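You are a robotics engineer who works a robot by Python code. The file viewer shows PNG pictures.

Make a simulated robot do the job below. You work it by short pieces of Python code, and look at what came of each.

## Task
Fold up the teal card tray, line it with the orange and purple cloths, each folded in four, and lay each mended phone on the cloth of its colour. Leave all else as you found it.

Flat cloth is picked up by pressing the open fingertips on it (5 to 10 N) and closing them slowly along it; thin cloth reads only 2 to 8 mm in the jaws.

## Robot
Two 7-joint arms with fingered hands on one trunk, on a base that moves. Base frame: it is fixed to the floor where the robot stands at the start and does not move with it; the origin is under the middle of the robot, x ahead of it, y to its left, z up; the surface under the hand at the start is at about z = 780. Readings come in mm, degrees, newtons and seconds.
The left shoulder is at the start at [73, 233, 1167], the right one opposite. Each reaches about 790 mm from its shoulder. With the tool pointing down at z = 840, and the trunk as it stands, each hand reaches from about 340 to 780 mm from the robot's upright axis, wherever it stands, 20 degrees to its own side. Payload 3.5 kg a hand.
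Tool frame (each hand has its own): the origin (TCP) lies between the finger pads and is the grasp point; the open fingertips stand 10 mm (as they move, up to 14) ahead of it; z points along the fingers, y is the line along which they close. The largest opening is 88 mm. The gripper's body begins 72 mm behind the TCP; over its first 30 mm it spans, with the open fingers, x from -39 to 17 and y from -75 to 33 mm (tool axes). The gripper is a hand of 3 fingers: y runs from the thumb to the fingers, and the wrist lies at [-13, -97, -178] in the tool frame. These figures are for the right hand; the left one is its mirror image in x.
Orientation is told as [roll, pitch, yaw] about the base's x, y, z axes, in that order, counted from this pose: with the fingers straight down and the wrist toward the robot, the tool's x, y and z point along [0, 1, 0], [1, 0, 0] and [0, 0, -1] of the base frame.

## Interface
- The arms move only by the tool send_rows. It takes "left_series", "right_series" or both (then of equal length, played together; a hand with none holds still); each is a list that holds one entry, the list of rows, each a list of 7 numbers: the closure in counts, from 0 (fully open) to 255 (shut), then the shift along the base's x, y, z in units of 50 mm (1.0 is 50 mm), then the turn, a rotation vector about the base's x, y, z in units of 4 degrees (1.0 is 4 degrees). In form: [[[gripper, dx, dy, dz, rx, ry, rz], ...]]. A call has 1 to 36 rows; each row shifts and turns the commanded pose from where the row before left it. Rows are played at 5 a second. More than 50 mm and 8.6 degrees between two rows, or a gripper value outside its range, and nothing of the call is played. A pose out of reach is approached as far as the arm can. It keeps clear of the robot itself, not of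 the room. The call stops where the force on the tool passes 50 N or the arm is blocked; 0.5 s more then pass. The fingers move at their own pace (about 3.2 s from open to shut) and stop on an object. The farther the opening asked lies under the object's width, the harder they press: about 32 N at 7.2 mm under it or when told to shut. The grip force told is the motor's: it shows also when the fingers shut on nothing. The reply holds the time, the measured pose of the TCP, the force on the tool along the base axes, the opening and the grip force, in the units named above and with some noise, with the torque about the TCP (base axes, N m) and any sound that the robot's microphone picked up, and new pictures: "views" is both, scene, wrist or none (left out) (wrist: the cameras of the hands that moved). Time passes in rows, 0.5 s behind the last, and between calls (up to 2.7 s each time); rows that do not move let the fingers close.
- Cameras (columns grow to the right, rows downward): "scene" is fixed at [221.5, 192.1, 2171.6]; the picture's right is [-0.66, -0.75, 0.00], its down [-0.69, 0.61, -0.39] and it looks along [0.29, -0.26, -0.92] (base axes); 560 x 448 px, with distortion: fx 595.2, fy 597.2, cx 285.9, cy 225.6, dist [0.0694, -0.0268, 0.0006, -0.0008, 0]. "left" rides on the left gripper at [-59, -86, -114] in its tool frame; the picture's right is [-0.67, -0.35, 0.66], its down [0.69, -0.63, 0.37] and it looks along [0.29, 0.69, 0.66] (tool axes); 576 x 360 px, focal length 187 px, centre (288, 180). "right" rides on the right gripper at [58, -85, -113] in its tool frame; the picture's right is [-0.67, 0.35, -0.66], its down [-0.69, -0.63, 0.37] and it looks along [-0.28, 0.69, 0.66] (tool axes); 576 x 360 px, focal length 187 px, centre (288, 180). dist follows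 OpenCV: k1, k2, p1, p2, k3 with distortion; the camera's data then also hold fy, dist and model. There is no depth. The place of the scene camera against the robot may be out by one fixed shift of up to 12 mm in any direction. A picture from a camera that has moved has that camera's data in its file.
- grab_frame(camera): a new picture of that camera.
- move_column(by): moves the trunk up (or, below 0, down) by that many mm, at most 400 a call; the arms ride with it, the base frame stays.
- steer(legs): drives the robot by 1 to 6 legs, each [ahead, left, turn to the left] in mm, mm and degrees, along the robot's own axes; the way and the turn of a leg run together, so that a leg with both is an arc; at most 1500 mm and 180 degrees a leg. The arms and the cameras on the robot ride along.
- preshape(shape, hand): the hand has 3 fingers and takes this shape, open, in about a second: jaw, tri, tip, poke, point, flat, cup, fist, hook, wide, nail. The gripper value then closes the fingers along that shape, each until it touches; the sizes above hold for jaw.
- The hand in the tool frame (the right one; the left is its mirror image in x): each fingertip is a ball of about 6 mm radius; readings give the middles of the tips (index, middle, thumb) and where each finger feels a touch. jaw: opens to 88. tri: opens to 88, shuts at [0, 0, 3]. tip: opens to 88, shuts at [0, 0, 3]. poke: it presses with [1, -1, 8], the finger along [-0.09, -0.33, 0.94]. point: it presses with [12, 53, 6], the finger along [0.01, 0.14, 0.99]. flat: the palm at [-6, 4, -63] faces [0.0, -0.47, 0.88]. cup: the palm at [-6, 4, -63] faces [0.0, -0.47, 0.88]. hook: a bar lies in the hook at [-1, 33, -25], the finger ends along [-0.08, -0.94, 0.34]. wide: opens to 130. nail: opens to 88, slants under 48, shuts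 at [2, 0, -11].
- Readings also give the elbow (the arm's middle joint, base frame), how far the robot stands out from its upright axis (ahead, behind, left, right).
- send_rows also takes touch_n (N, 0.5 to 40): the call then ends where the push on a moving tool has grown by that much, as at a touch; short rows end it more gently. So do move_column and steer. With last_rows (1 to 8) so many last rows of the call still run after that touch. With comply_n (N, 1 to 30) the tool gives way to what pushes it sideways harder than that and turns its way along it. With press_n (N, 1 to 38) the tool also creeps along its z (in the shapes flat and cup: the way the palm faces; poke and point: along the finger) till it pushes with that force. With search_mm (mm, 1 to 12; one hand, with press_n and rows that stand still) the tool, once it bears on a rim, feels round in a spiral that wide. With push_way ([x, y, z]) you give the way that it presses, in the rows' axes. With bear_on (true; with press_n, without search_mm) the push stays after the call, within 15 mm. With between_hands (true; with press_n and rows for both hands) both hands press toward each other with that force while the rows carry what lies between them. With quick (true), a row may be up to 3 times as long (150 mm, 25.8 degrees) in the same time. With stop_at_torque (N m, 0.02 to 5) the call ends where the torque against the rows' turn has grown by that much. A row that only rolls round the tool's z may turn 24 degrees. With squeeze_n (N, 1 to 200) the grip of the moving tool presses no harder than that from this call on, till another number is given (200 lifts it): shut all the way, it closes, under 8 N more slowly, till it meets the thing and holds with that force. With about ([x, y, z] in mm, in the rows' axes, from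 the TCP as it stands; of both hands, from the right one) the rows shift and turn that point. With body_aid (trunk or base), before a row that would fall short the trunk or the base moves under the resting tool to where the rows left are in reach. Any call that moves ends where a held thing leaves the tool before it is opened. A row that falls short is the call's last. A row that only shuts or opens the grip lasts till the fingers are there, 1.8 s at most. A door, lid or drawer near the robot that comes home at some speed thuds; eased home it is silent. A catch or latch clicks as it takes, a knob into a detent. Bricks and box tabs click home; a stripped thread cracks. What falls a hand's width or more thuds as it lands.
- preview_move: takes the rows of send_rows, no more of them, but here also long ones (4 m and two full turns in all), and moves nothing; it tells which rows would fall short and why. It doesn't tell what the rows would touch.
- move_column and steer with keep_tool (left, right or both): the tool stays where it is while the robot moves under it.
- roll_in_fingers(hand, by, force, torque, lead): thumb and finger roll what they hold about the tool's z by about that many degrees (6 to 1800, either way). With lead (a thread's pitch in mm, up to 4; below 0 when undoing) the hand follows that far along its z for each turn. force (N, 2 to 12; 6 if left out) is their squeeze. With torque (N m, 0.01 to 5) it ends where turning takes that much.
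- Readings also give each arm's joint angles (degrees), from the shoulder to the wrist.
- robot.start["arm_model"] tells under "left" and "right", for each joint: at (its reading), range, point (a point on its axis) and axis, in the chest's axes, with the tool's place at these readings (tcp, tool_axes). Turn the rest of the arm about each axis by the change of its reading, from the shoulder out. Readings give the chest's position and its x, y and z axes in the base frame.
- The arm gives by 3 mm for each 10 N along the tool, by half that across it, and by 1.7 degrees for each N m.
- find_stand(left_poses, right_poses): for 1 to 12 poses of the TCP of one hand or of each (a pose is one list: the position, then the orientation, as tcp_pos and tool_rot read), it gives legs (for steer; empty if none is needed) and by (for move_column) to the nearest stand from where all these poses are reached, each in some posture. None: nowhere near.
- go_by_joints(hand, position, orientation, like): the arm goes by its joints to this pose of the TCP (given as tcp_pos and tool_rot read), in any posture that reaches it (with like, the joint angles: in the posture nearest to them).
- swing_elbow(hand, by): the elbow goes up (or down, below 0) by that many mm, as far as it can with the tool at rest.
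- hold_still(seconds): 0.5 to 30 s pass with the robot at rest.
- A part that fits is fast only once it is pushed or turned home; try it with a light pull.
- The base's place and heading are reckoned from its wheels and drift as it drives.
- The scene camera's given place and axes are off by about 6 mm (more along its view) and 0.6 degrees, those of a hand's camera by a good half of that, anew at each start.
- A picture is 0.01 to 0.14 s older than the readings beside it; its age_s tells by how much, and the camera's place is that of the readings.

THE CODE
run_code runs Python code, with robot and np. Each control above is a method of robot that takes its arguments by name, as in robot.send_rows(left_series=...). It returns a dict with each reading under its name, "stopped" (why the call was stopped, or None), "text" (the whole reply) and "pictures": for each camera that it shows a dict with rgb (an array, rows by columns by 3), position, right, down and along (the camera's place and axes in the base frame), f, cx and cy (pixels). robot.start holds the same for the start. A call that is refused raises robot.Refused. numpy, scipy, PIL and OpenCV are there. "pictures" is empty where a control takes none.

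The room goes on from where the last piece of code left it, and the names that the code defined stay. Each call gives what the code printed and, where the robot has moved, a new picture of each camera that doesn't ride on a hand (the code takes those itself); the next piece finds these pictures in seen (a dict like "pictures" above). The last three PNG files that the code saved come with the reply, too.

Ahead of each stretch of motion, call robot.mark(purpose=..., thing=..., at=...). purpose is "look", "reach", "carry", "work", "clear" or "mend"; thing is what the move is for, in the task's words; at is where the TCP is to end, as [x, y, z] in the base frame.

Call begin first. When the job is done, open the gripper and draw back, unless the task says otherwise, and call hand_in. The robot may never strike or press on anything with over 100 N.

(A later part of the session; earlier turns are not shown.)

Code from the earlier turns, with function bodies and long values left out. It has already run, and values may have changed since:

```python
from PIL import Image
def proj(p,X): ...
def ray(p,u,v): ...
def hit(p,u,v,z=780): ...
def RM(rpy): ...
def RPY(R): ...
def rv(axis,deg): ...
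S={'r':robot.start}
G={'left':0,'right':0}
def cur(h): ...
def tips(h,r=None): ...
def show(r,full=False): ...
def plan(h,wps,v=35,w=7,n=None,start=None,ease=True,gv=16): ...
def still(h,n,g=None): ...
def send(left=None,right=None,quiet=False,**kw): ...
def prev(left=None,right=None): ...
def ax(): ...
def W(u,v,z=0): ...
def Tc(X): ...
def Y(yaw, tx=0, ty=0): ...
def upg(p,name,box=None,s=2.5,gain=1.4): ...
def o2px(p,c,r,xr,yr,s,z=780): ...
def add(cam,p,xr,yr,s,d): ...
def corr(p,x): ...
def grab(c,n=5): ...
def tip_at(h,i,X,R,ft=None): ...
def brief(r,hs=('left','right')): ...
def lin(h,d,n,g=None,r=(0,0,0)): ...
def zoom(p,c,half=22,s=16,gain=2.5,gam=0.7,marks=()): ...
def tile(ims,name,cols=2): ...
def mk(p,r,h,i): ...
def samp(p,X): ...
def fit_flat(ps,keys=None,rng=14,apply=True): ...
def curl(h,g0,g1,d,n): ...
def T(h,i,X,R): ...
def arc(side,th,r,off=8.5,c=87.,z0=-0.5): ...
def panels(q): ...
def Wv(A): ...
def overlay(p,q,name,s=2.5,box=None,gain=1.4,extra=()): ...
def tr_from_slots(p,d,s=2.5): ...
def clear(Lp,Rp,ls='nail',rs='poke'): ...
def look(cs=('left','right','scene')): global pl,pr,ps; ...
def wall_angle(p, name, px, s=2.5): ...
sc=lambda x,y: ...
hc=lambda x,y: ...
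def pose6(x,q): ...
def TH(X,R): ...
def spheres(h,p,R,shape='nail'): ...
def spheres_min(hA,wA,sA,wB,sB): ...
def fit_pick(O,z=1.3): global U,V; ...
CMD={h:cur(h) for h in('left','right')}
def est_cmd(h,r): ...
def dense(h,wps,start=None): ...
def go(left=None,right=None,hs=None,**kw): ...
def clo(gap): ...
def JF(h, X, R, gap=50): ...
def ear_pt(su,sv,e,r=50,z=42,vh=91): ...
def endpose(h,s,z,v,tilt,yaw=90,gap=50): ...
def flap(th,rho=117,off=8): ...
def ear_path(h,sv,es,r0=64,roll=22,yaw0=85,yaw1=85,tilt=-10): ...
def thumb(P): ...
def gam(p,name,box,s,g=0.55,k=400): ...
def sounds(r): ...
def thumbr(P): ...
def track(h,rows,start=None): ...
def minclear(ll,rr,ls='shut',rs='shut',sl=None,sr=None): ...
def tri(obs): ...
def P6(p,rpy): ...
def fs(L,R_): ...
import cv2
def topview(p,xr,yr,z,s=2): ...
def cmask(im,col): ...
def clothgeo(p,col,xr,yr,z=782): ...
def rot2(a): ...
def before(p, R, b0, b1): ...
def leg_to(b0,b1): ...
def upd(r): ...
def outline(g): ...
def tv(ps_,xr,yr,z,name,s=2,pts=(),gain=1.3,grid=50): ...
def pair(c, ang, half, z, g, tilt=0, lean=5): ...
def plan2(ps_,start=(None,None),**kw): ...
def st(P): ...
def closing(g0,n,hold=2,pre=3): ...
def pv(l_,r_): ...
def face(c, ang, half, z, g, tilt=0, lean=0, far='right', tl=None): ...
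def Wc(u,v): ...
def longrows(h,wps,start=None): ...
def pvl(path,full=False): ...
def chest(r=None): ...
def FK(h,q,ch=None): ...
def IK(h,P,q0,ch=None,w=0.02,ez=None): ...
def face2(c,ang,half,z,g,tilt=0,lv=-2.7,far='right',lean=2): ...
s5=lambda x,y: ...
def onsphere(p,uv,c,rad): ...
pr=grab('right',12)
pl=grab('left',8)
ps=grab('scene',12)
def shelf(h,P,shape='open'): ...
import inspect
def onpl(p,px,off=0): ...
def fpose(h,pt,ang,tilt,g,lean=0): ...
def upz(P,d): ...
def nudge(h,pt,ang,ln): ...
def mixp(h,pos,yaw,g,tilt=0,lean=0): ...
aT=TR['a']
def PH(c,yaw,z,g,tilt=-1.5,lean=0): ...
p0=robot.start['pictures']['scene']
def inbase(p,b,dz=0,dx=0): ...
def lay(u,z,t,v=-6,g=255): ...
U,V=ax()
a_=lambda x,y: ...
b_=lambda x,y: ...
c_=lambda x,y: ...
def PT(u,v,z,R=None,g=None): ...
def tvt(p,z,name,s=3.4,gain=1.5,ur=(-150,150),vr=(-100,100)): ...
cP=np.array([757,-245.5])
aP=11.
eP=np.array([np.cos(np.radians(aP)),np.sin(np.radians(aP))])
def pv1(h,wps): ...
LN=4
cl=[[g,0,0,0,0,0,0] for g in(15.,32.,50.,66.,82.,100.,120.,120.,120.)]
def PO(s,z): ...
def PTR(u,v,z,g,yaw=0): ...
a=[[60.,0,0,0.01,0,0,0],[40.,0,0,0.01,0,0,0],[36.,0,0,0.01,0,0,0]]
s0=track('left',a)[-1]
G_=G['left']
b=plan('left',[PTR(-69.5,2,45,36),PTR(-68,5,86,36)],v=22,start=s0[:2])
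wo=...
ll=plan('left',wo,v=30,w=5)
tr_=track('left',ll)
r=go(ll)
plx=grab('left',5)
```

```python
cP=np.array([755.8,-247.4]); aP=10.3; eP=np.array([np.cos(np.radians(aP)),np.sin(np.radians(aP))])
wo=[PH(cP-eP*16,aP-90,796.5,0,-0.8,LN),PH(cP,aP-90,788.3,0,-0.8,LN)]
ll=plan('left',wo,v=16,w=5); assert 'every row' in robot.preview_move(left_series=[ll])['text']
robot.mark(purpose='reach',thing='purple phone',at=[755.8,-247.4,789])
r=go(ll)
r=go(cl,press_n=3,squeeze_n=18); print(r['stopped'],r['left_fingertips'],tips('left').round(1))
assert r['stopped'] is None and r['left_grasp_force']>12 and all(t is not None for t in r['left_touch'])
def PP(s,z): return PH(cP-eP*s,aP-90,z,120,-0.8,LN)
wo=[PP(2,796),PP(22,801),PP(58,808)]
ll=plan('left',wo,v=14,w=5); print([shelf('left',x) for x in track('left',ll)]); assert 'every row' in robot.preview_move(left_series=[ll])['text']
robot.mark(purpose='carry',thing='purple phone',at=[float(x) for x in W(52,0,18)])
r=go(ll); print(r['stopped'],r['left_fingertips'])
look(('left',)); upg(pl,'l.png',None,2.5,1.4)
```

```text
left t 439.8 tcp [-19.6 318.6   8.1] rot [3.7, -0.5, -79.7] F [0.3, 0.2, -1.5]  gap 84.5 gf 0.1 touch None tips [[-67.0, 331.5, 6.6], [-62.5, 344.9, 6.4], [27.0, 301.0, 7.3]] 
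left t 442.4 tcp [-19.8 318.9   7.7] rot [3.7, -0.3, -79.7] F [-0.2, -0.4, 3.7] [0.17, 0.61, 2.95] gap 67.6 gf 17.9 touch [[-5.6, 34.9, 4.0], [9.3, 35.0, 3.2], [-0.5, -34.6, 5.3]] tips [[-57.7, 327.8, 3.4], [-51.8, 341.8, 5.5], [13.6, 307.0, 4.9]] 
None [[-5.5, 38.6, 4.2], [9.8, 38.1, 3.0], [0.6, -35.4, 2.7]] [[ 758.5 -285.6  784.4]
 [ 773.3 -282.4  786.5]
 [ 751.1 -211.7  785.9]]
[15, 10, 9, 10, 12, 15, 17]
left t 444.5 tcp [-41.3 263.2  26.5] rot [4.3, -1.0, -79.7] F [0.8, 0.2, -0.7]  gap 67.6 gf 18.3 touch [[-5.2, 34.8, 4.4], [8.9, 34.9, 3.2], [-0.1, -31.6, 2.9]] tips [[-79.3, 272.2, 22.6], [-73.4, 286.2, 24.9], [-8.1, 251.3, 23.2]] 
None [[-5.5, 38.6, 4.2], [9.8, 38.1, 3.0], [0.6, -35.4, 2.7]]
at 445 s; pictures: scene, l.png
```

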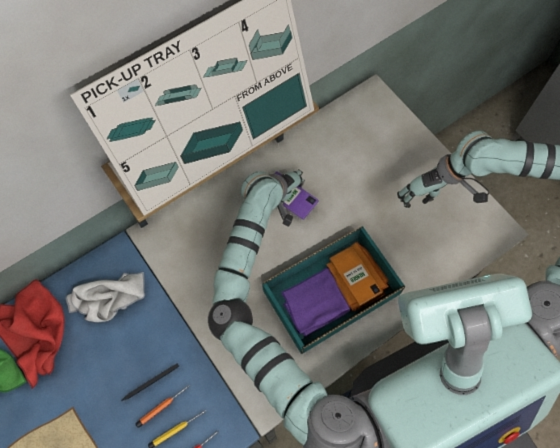

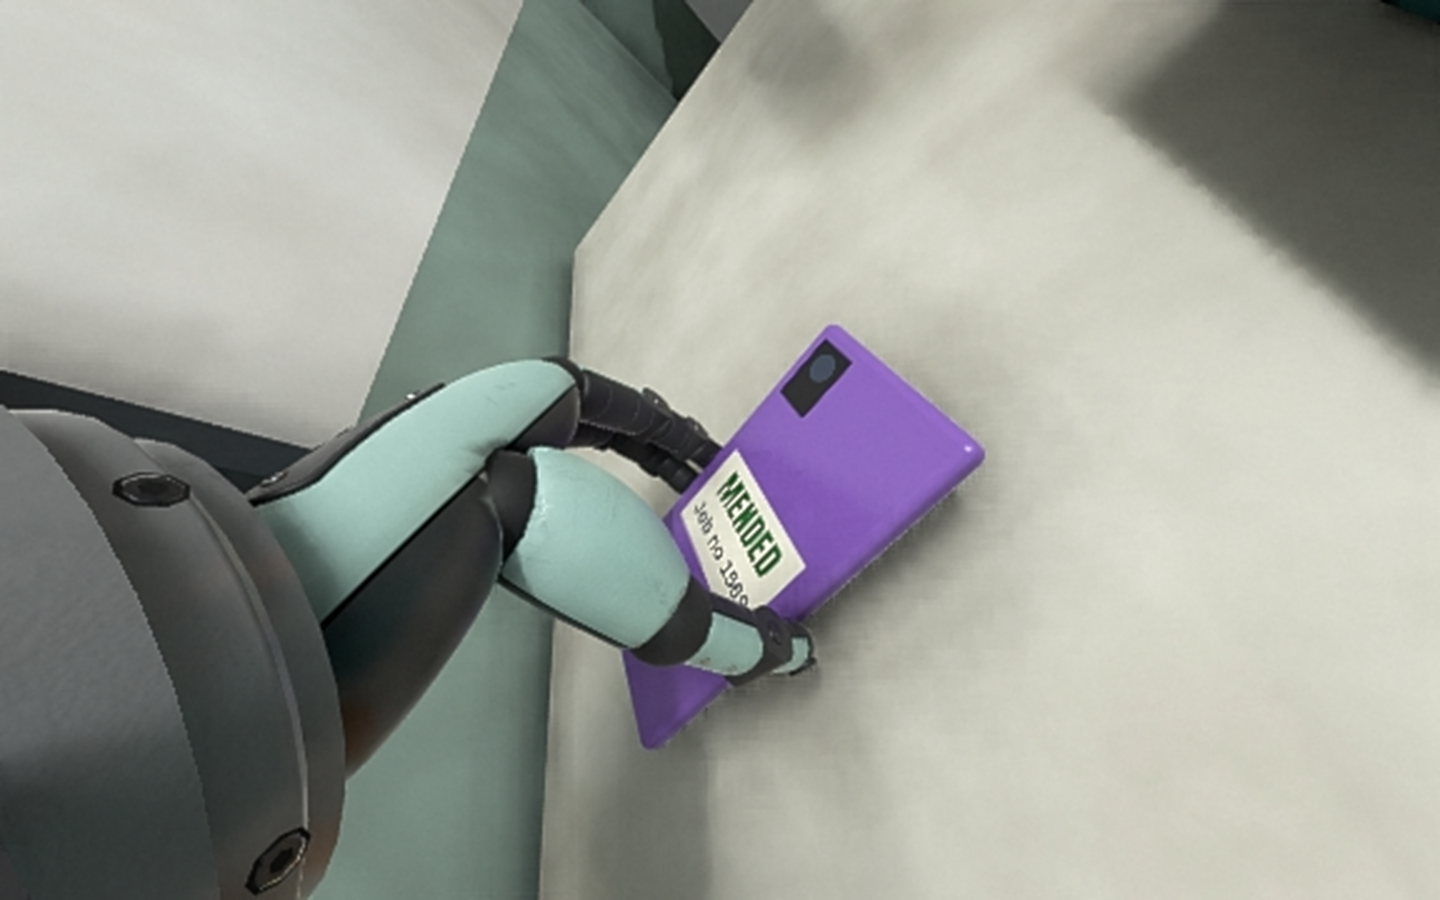

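```python
p_,R_=cur('left'); Rl=RM([0,0,aP-90])
for q in((833,322),(980,447),(645,748),(622,650)): print((Rl.T@(hit(pl,*hc(*q),p_[2]+0.3)-p_)).round(1))
wo=[PP(88,835),PH((632,-255),-70,868,120,-0.8,LN),PH((548,-185),-42,886,120,-0.8,LN),PTR(52,10,100,120,82),PTR(54,-2,76,120,90),PTR(54,-2,42,120,90)]
print(pv1('left',wo+[PTR(54,-2,15,120,90),PTR(54,-2,90,30,90)]))
ll=plan('left',wo,v=26,w=6); tr_=track('left',ll); print(len(ll),[shelf('left',x) for x in tr_]); print([Tc(x[0]).round().tolist() for x in tr_])
print(robot.preview_move(left_series=[ll])['text'])
print(min(clear(x,CMD['right'],'open','open')[0] for x in tr_))
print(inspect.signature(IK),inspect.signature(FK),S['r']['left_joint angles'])
```

```text
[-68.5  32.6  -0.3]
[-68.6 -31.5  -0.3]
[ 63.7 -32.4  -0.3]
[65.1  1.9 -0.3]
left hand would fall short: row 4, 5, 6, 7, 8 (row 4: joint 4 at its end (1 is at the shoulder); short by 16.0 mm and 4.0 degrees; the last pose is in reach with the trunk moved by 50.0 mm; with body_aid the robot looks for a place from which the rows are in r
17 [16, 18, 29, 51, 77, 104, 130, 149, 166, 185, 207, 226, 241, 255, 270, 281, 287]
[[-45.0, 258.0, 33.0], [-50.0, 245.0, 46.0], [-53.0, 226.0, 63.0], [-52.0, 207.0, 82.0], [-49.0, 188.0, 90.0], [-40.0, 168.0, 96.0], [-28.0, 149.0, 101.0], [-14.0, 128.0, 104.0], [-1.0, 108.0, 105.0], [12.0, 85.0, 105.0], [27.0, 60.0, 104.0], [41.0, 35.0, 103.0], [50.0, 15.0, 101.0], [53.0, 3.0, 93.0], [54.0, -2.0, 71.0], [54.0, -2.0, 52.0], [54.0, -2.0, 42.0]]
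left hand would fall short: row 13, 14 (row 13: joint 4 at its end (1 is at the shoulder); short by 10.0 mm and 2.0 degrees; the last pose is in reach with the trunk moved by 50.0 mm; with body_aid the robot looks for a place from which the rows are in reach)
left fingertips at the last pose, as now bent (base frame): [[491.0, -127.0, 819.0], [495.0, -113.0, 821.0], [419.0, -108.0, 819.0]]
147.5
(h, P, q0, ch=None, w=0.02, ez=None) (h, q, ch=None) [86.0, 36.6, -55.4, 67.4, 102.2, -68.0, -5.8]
at 445 s; pictures: scene
```

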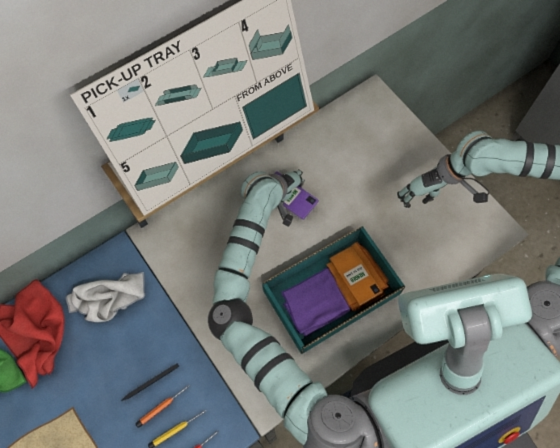

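```python
robot.mark(purpose='carry',thing='purple phone',at=[float(x) for x in W(54,-2,16)])
ll=plan('left',[PP(95,811),PH((628,-256),-70,812,120,-0.8,LN)],v=26,w=5); print(len(ll),[shelf('left',x) for x in track('left',ll)])
assert 'every row' in robot.preview_move(left_series=[ll])['text']
r=go(ll)
r=robot.move_column(by=80); upd(r)
wo=[PH((548,-185),-42,890,120,-0.8,LN),PTR(53,10,100,120,82),PTR(54.5,-2,76,120,90),PTR(54.5,-2,42,120,90)]
print(pv1('left',wo+[PTR(54.5,-2,15,120,90),PTR(54.5,-2,90,30,90)]))
look(('left',)); upg(pl,'l.png',None,2,1.4)
```

```text
6 [21, 31, 45, 64, 76, 82]
left t 446.1 tcp [-52.9 193.3  30.7] rot [4.0, -1.1, -69.9] F [3.4, 0.7, -0.9]  gap 67.6 gf 17.8 touch [[-5.0, 35.0, 4.4], [8.4, 35.4, 3.1], [0.2, -32.0, 2.5]] tips [[-88.8, 208.6, 26.9], [-80.6, 221.4, 29.1], [-22.1, 175.9, 27.4]] 
None [33.5, -124.2, -14.3] [61.4, -133.9, 1125.3] []
left [628.5, -256.5, 890.4] [4.2, -1.2, -69.9] [466.0, 99.0, 1054.0] [0.5, 1.1, -0.1] 67.6
right [451.1, -429.7, 993.6] [0.2, 0.3, 55.2] [158.0, -661.0, 1138.0] [1.5, 0.1, 1.1] 25.6
every row is in reach
at 448 s; pictures: scene, l.png
```

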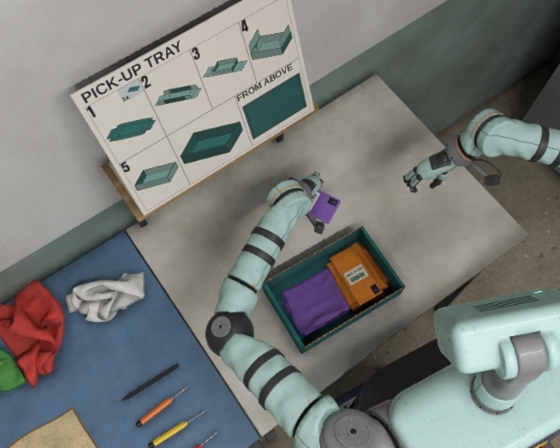

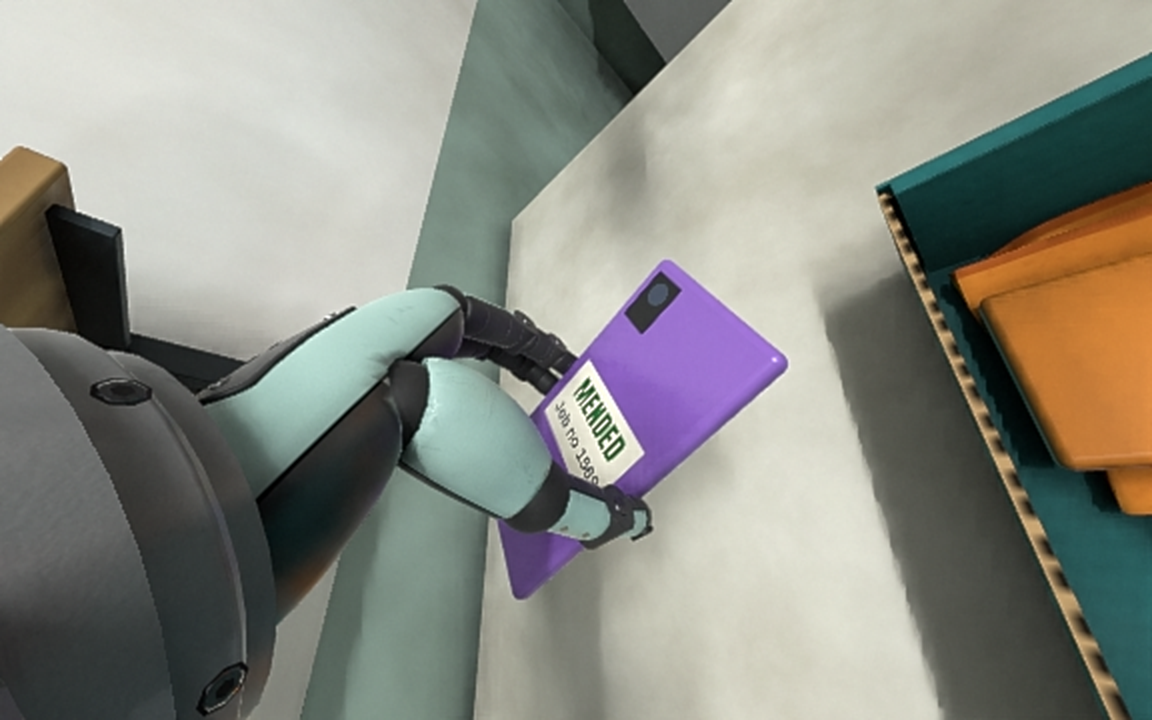

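```python
wo=[PH((548,-188),-42,889,120,-0.8,LN),PTR(52,10,99,120,83),PTR(54.5,-2,78,120,90),PTR(54.5,-2,42,120,90)]
ll=plan('left',wo,v=26,w=6); tr_=track('left',ll); print(len(ll),[Tc(x[0]).round().tolist() for x in tr_])
assert 'every row' in robot.preview_move(left_series=[ll])['text']
robot.mark(purpose='carry',thing='purple phone',at=[float(x) for x in W(54.5,-2,16)])
r=go(ll); print(r['stopped'],r['left_fingertips'])
look(); upg(pl,'l.png',None,2.5,1.5); upg(pr,'r.png',(100,0,380,220),4,1.6); upg(ps,'s.png',(240,200,420,370),6,1.3)
```

```text
14 [[-50.0, 189.0, 109.0], [-42.0, 176.0, 109.0], [-32.0, 158.0, 109.0], [-22.0, 139.0, 109.0], [-11.0, 121.0, 108.0], [0.0, 101.0, 108.0], [14.0, 79.0, 107.0], [28.0, 55.0, 106.0], [41.0, 33.0, 104.0], [50.0, 15.0, 100.0], [54.0, 2.0, 91.0], [54.0, -2.0, 70.0], [54.0, -2.0, 52.0], [54.0, -2.0, 42.0]]
left t 451.0 tcp [54.5 -3.4 42.8] rot [4.0, -0.8, -11.0] F [2.0, -0.7, 1.6]  gap 67.6 gf 18.4 touch [[-5.9, 35.5, 3.9], [8.8, 34.6, 3.6], [-0.2, -32.2, 3.3]] tips [[49.1, 35.2, 38.8], [64.3, 34.8, 41.0], [55.5, -38.8, 39.7]] 
None [[-5.5, 38.6, 4.2], [9.8, 38.1, 3.0], [0.6, -35.4, 2.7]]
at 451 s; pictures: scene, l.png, r.png, s.png
```

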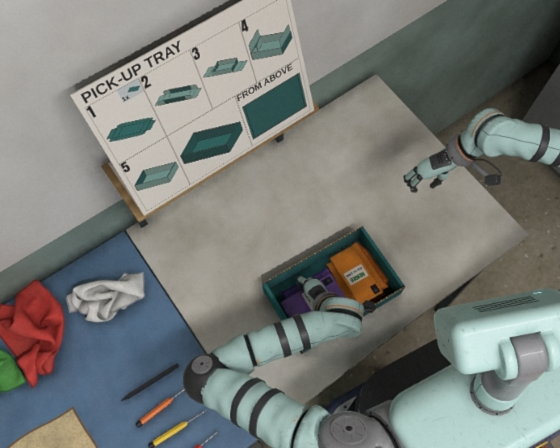

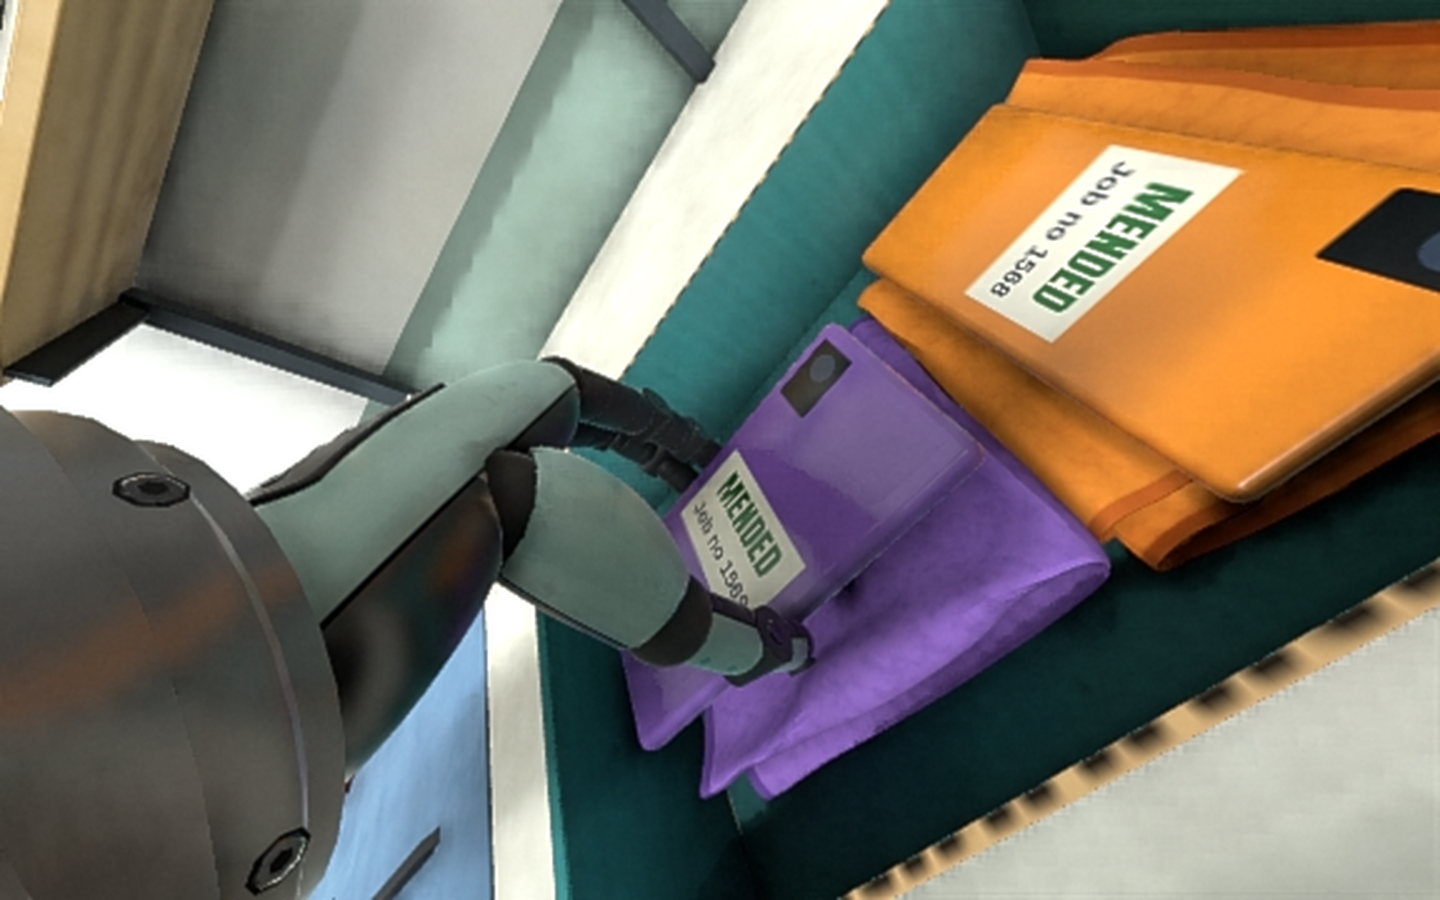

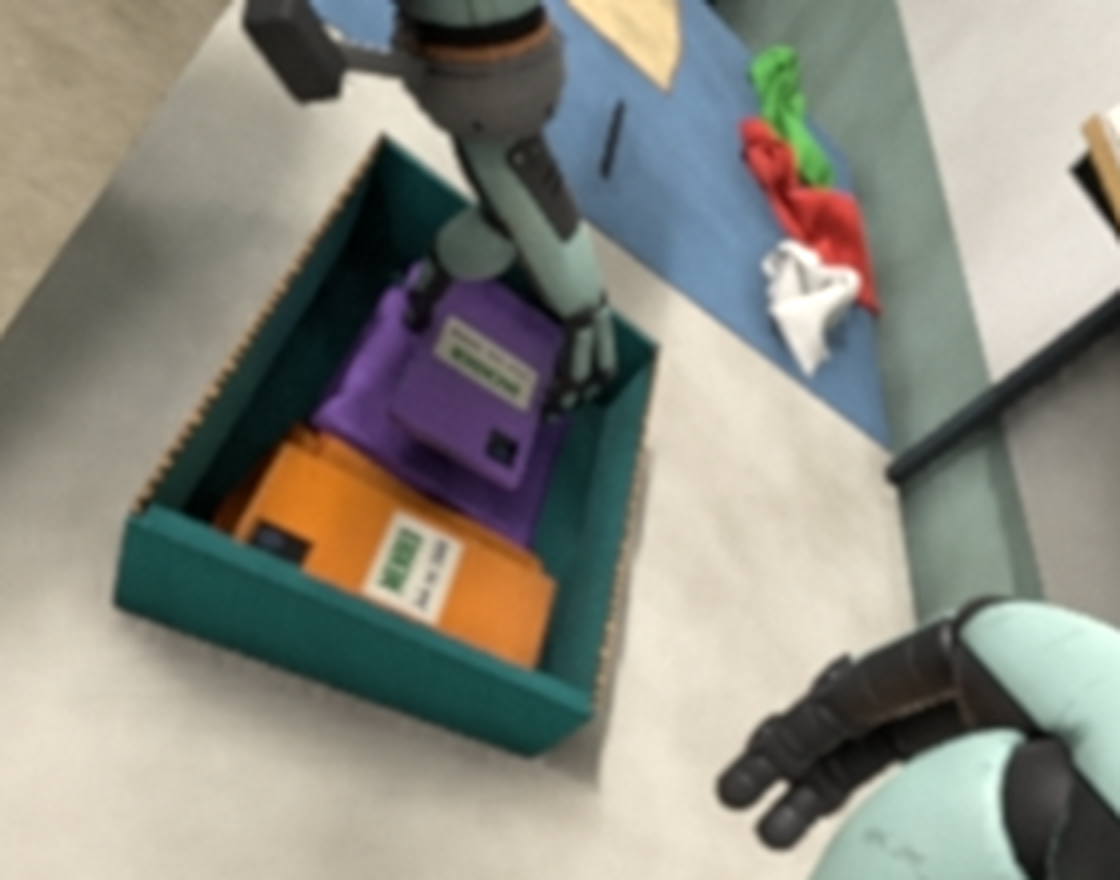

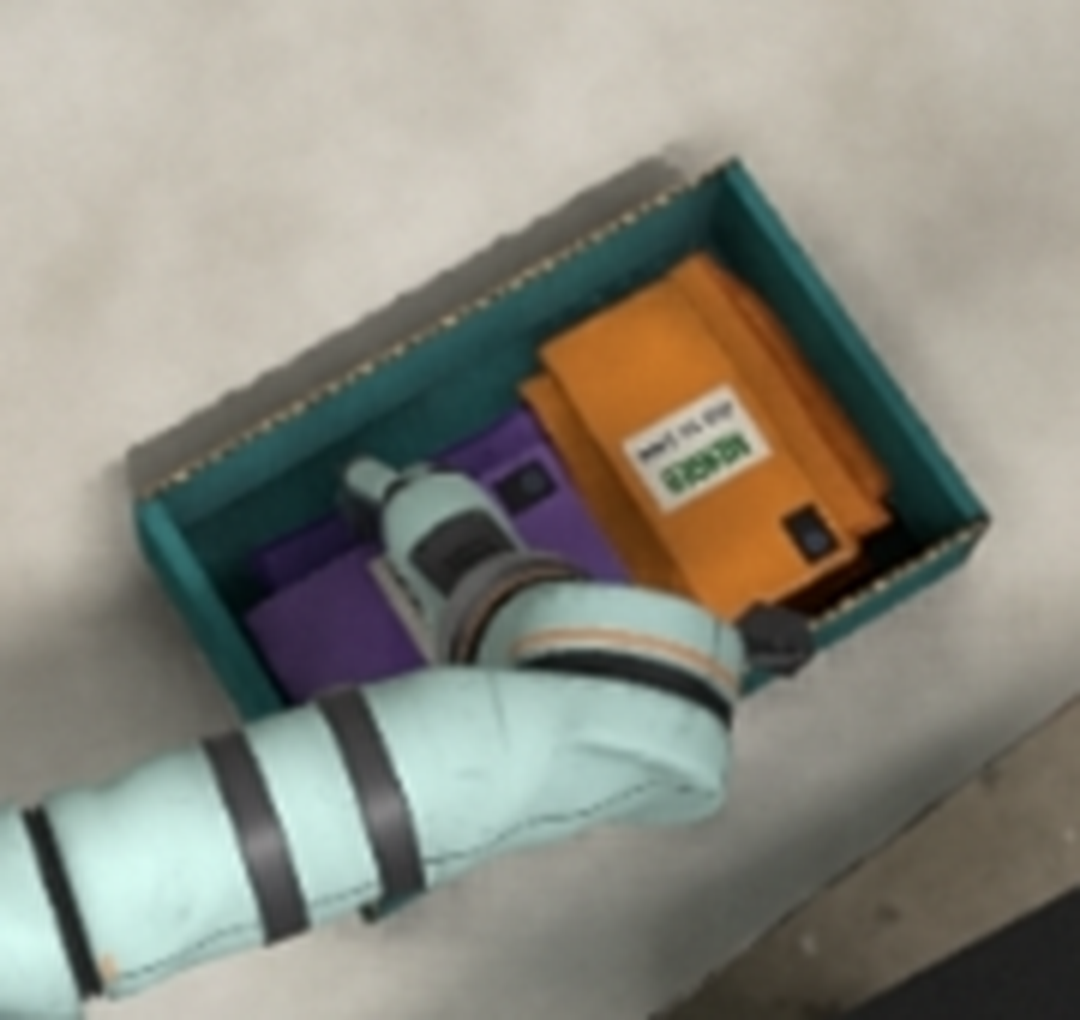

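```python
robot.mark(purpose='carry',thing='purple phone',at=[float(x) for x in W(54.5,-2,17)])
ll=lin('left',V*1.0+np.array([0,0,-12]),3)+lin('left',[0,0,-14],6)
r=go(ll,touch_n=5); print(r['stopped'],r['left_fingertips'])
look(('left',)); upg(pl,'l.png',None,2.5,1.6)
```

```text
left t 453.1 tcp [54.3 -2.3 17.9] rot [4.1, -0.7, -10.5] F [0.3, 3.2, 1.4]  gap 64.2 gf 18.8 touch [[-4.9, 35.1, 3.6], [9.1, 35.1, 2.5], [-0.1, -31.9, 2.7]] tips [[49.3, 36.4, 13.8], [64.4, 35.8, 16.1], [54.5, -37.4, 14.5]] 
None [[-5.5, 38.6, 4.2], [9.8, 38.1, 3.0], [0.0, -35.2, 3.0]]
at 453 s; pictures: scene, l.png
```

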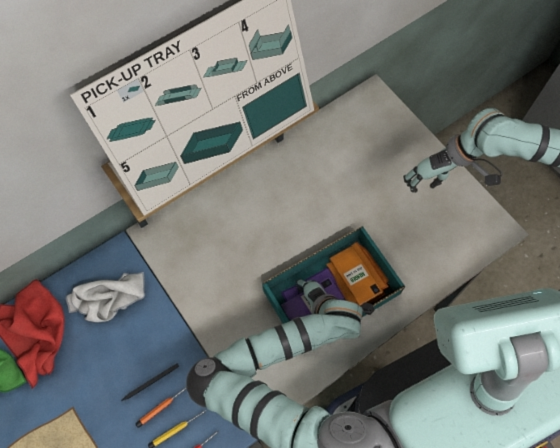

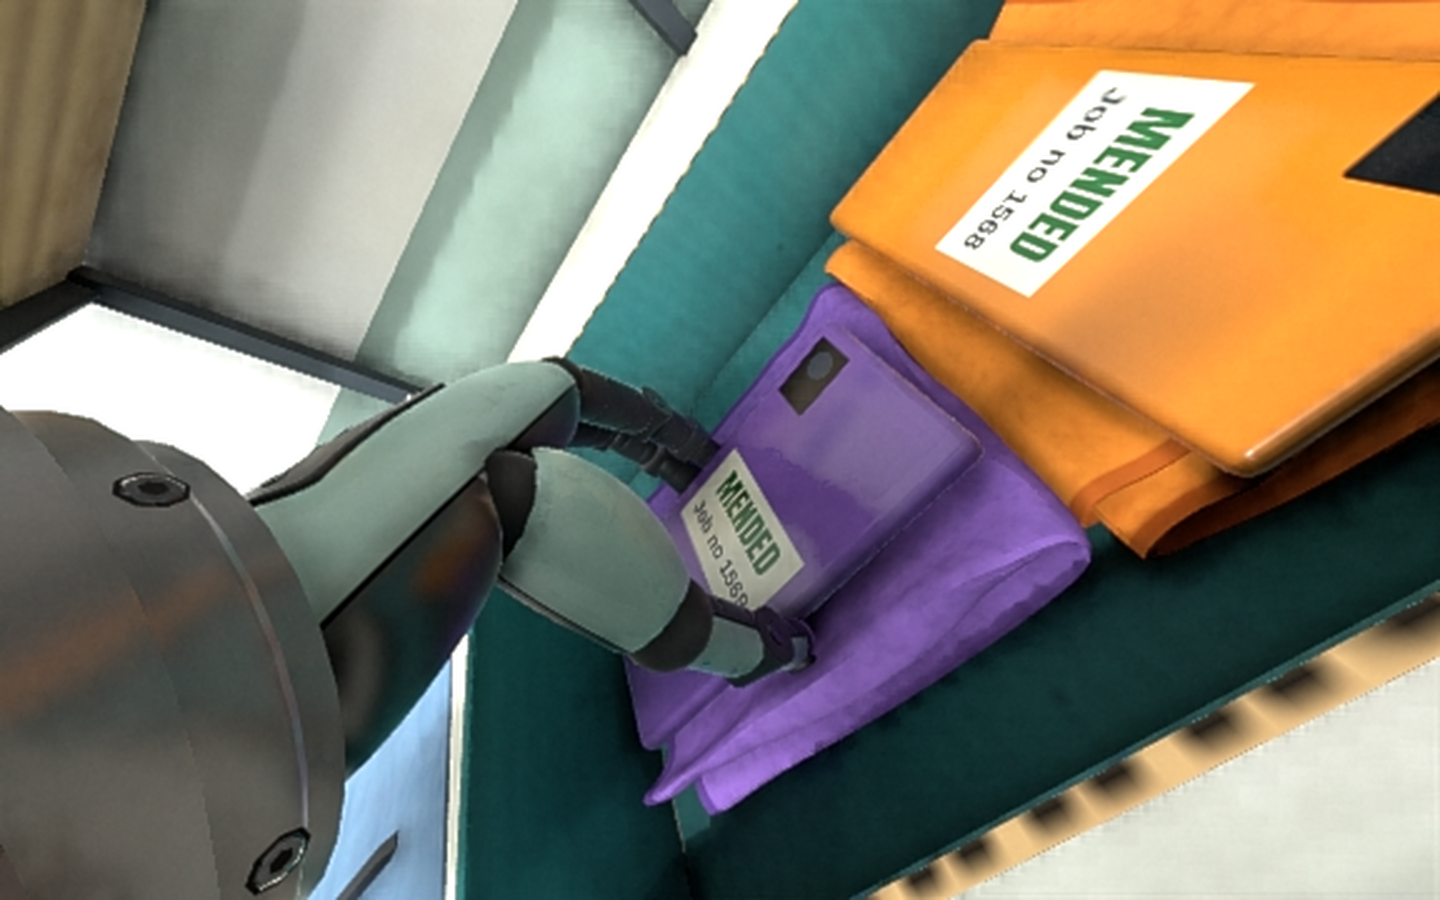

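```python
END=PTR(215,45,165,0,62)
robot.mark(purpose='clear',thing='purple phone',at=[float(x) for x in END[0]])
a=[[60.,0,0,0.01,0,0,0],[40.,0,0,0.01,0,0,0],[34.,0,0,0.01,0,0,0]]
s0=track('left',a)[-1]
G_=G['left']; G['left']=34.
b=plan('left',[PTR(54.5,-2,48,34,90),PTR(60,2,92,30,88),PTR(120,20,135,10,78),END],v=28,w=6,start=s0[:2]); G['left']=G_
ll=a+b; n=len(ll); rr=[[float(round(G['right']*max(0,1-(i+1)/(n-2)))),0,0,0,0,0,0] for i in range(n)]
print(n,[Tc(x[0]).round().tolist() for x in track('left',ll)]); t_=pv(ll,rr); print(t_); assert 'every row' in t_
r=go(ll,rr); print(r['stopped'],sounds(r))
psx=grab('scene',14); plx=grab('left',6); prx=grab('right',6)
upg(psx,'s.png',None,2.4,1.15); tvt(psx,16,'a.png',s=4.2,gain=1.5); upg(plx,'l.png',None,2.5,1.4)
```

```text
15 [[54.0, -1.0, 16.0], [54.0, -1.0, 17.0], [54.0, -1.0, 17.0], [54.0, -2.0, 26.0], [54.0, -2.0, 45.0], [56.0, -1.0, 71.0], [60.0, 2.0, 94.0], [74.0, 7.0, 110.0], [97.0, 14.0, 124.0], [121.0, 20.0, 135.0], [142.0, 26.0, 145.0], [165.0, 32.0, 153.0], [188.0, 38.0, 160.0], [206.0, 43.0, 164.0], [215.0, 45.0, 165.0]]
every row is in reach
left t 457.7 tcp [215.2  43.7 166.4] rot [4.2, -0.5, -38.4] F [0.3, 2.2, 1.2]  gap 82.3 gf 0.0 touch None tips [[189.7, 82.7, 162.6], [201.3, 91.8, 164.5], [238.6, -0.6, 164.7]] 
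right t 457.7 tcp [-256.4   50.7  214.2] rot [0.2, 0.3, 55.2] F [2.1, -0.5, 1.1]  gap 83.0 gf 0.0 touch None tips [[-208.4, 66.0, 212.2], [-214.2, 79.1, 211.0], [-301.9, 30.2, 213.1]] 
None []
at 458 s; pictures: scene, s.png, a.png, l.png
```

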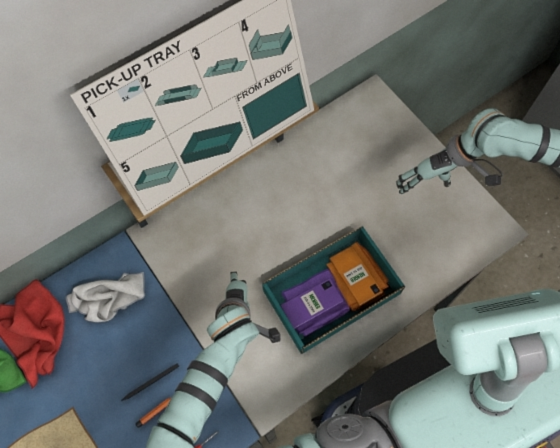

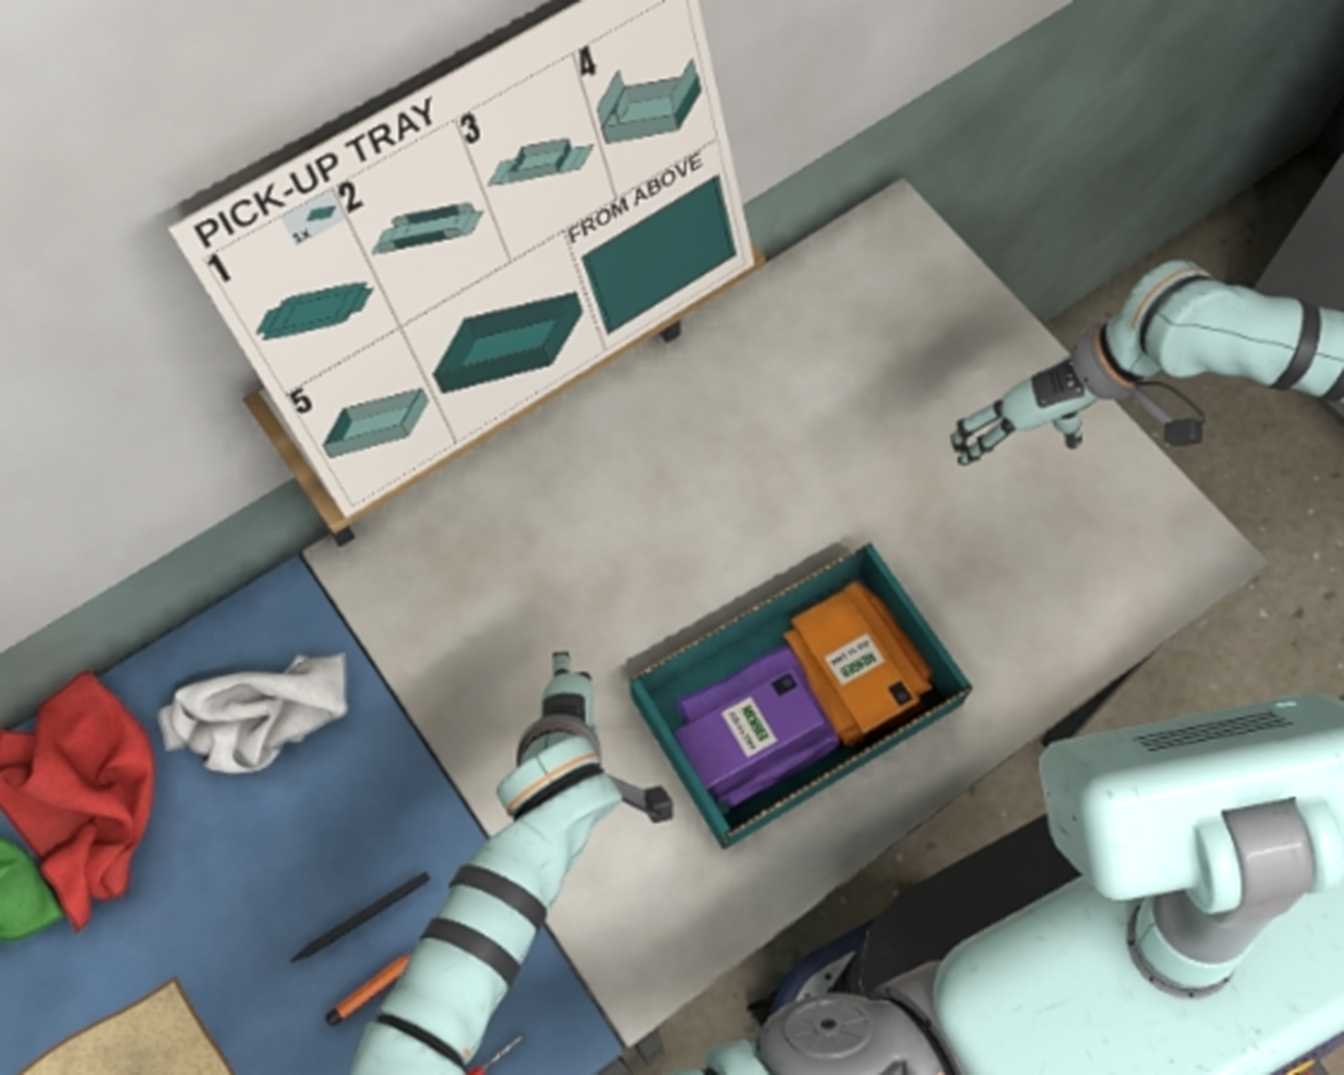

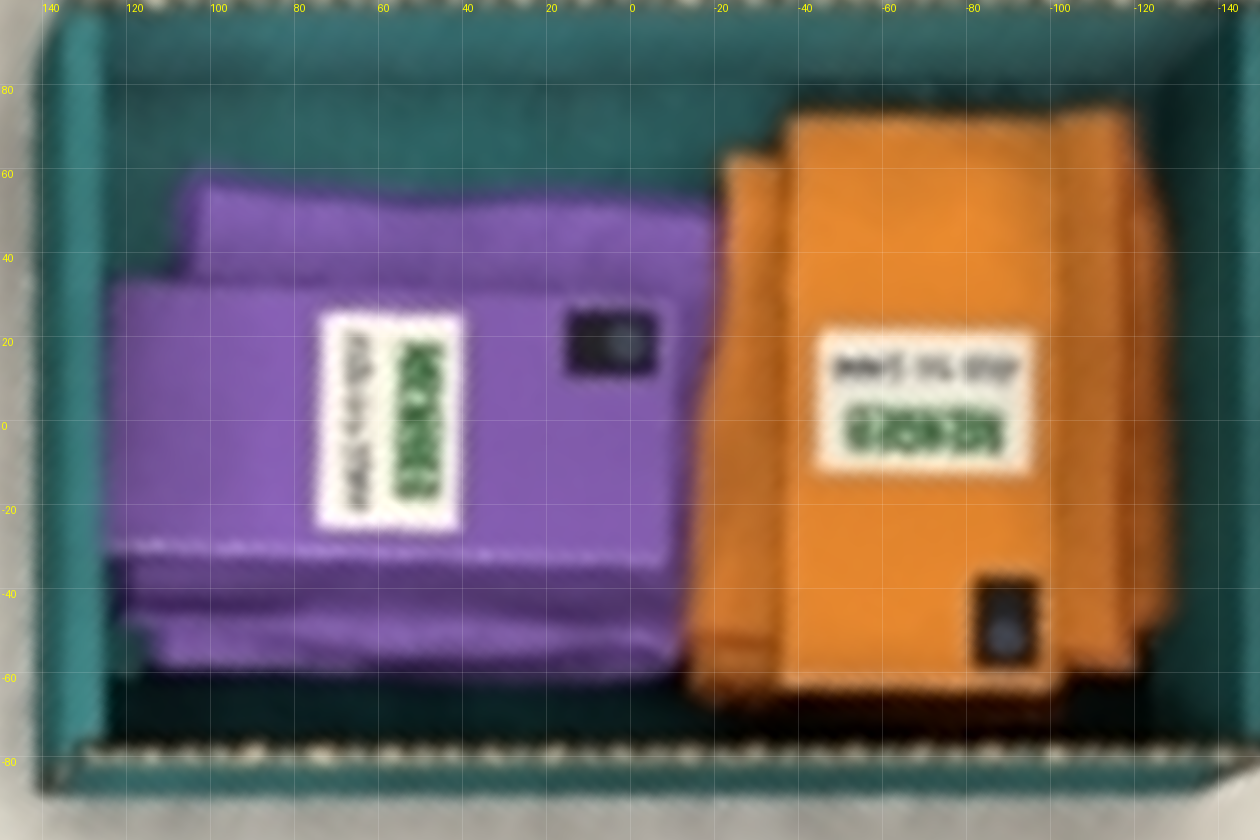

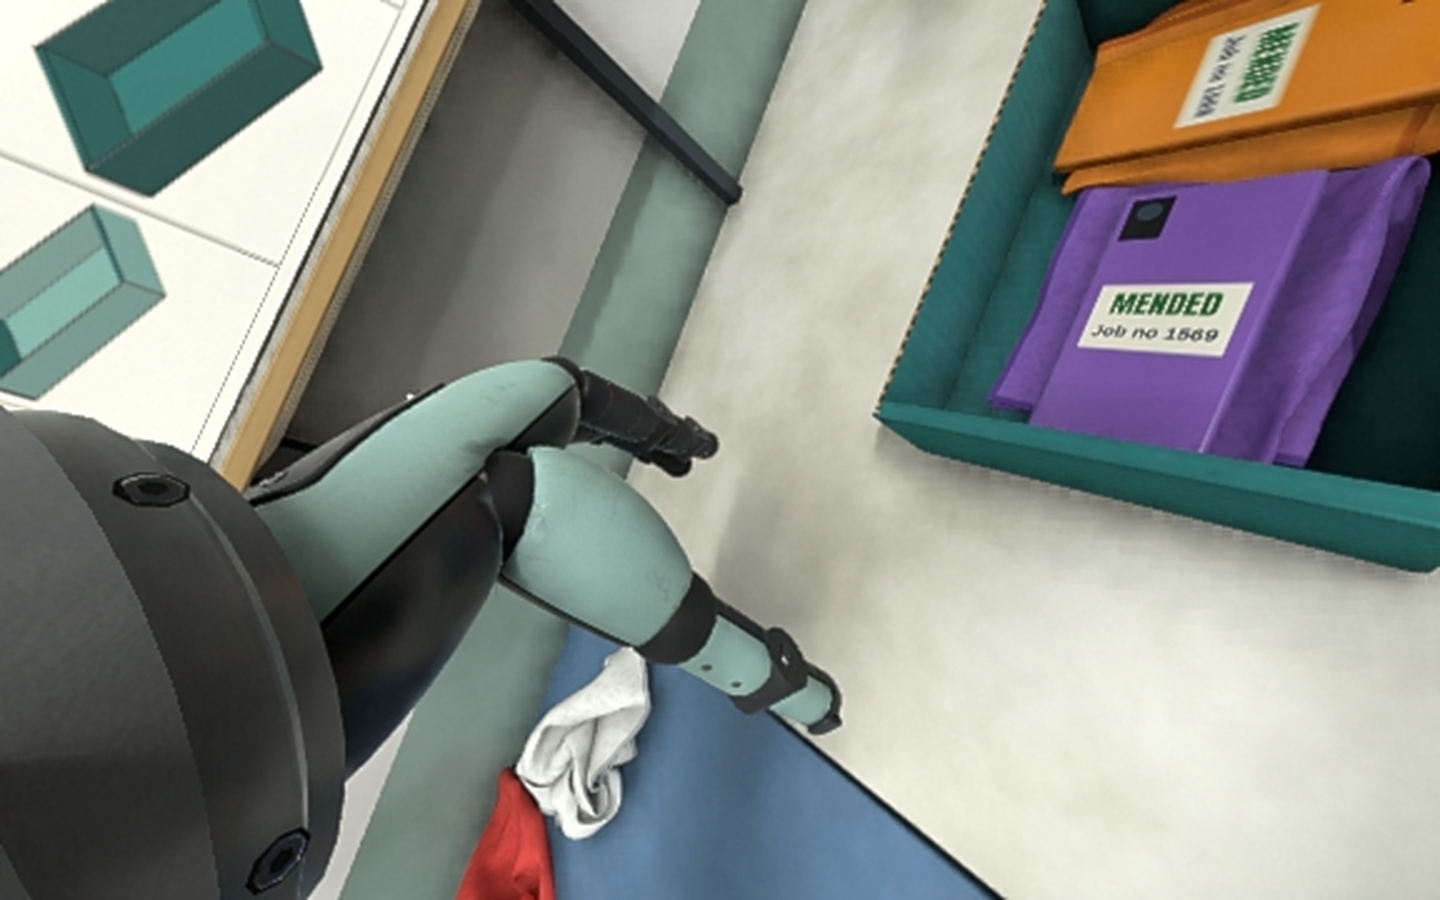

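```python
ps2=grab('scene',8)
A=np.array(p0['rgb'],float); B=np.array(ps2['rgb'],float); B*=A[20:150,0:60].mean()/B[20:150,0:60].mean()
D=np.abs(cv2.GaussianBlur(A,(0,0),1)-cv2.GaussianBlur(B,(0,0),1)).max(2)
Image.fromarray(np.concatenate([np.clip(A,0,255),np.repeat(np.clip(D*3,0,255)[...,None],3,2)],1).astype(np.uint8)).save('a.png')
upg(grab('right',6),'r.png',(100,0,380,220),4,1.5)
print(np.abs(cv2.GaussianBlur(np.array(psx['rgb'],float),(0,0),1)-cv2.GaussianBlur(np.array(ps2['rgb'],float),(0,0),1))[225:355,260:405].max())
```

```text
1.0551193792330196
at 458 s; pictures: a.png, r.png
```

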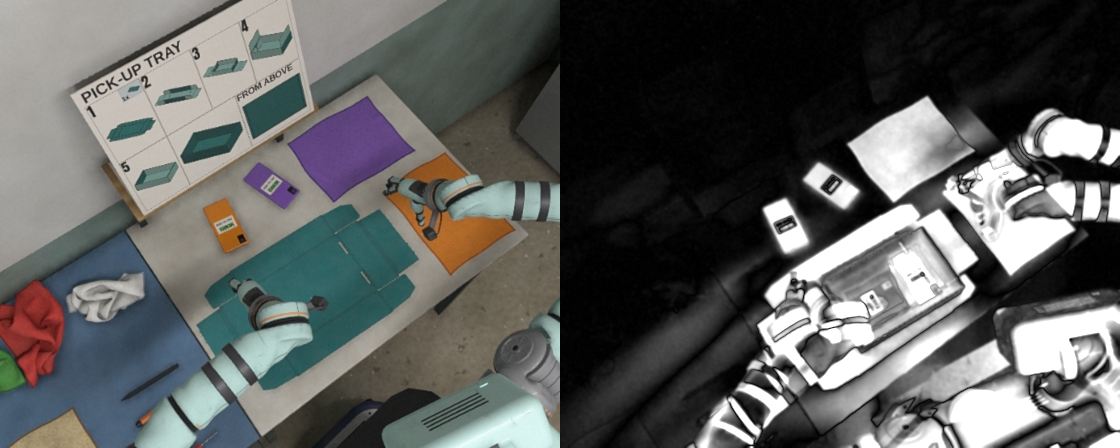

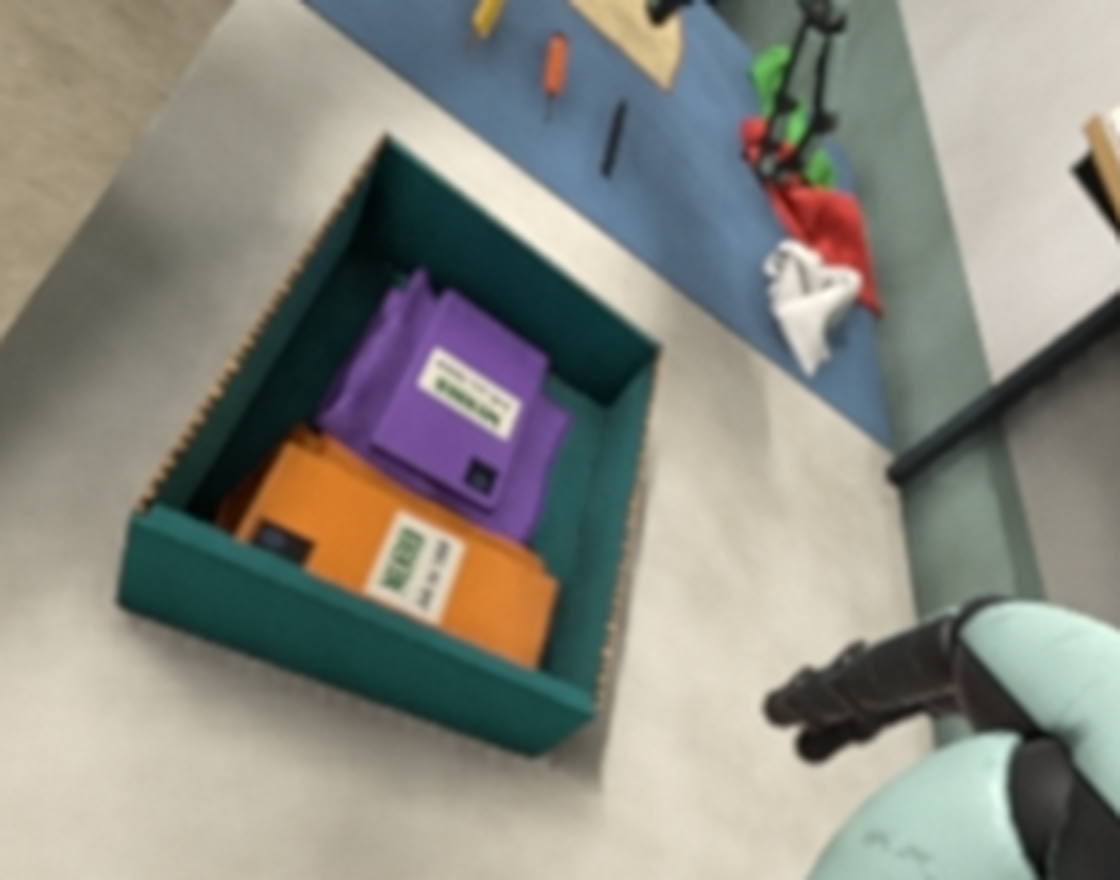

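Request:
hand_in()

```text
Handed in.
```

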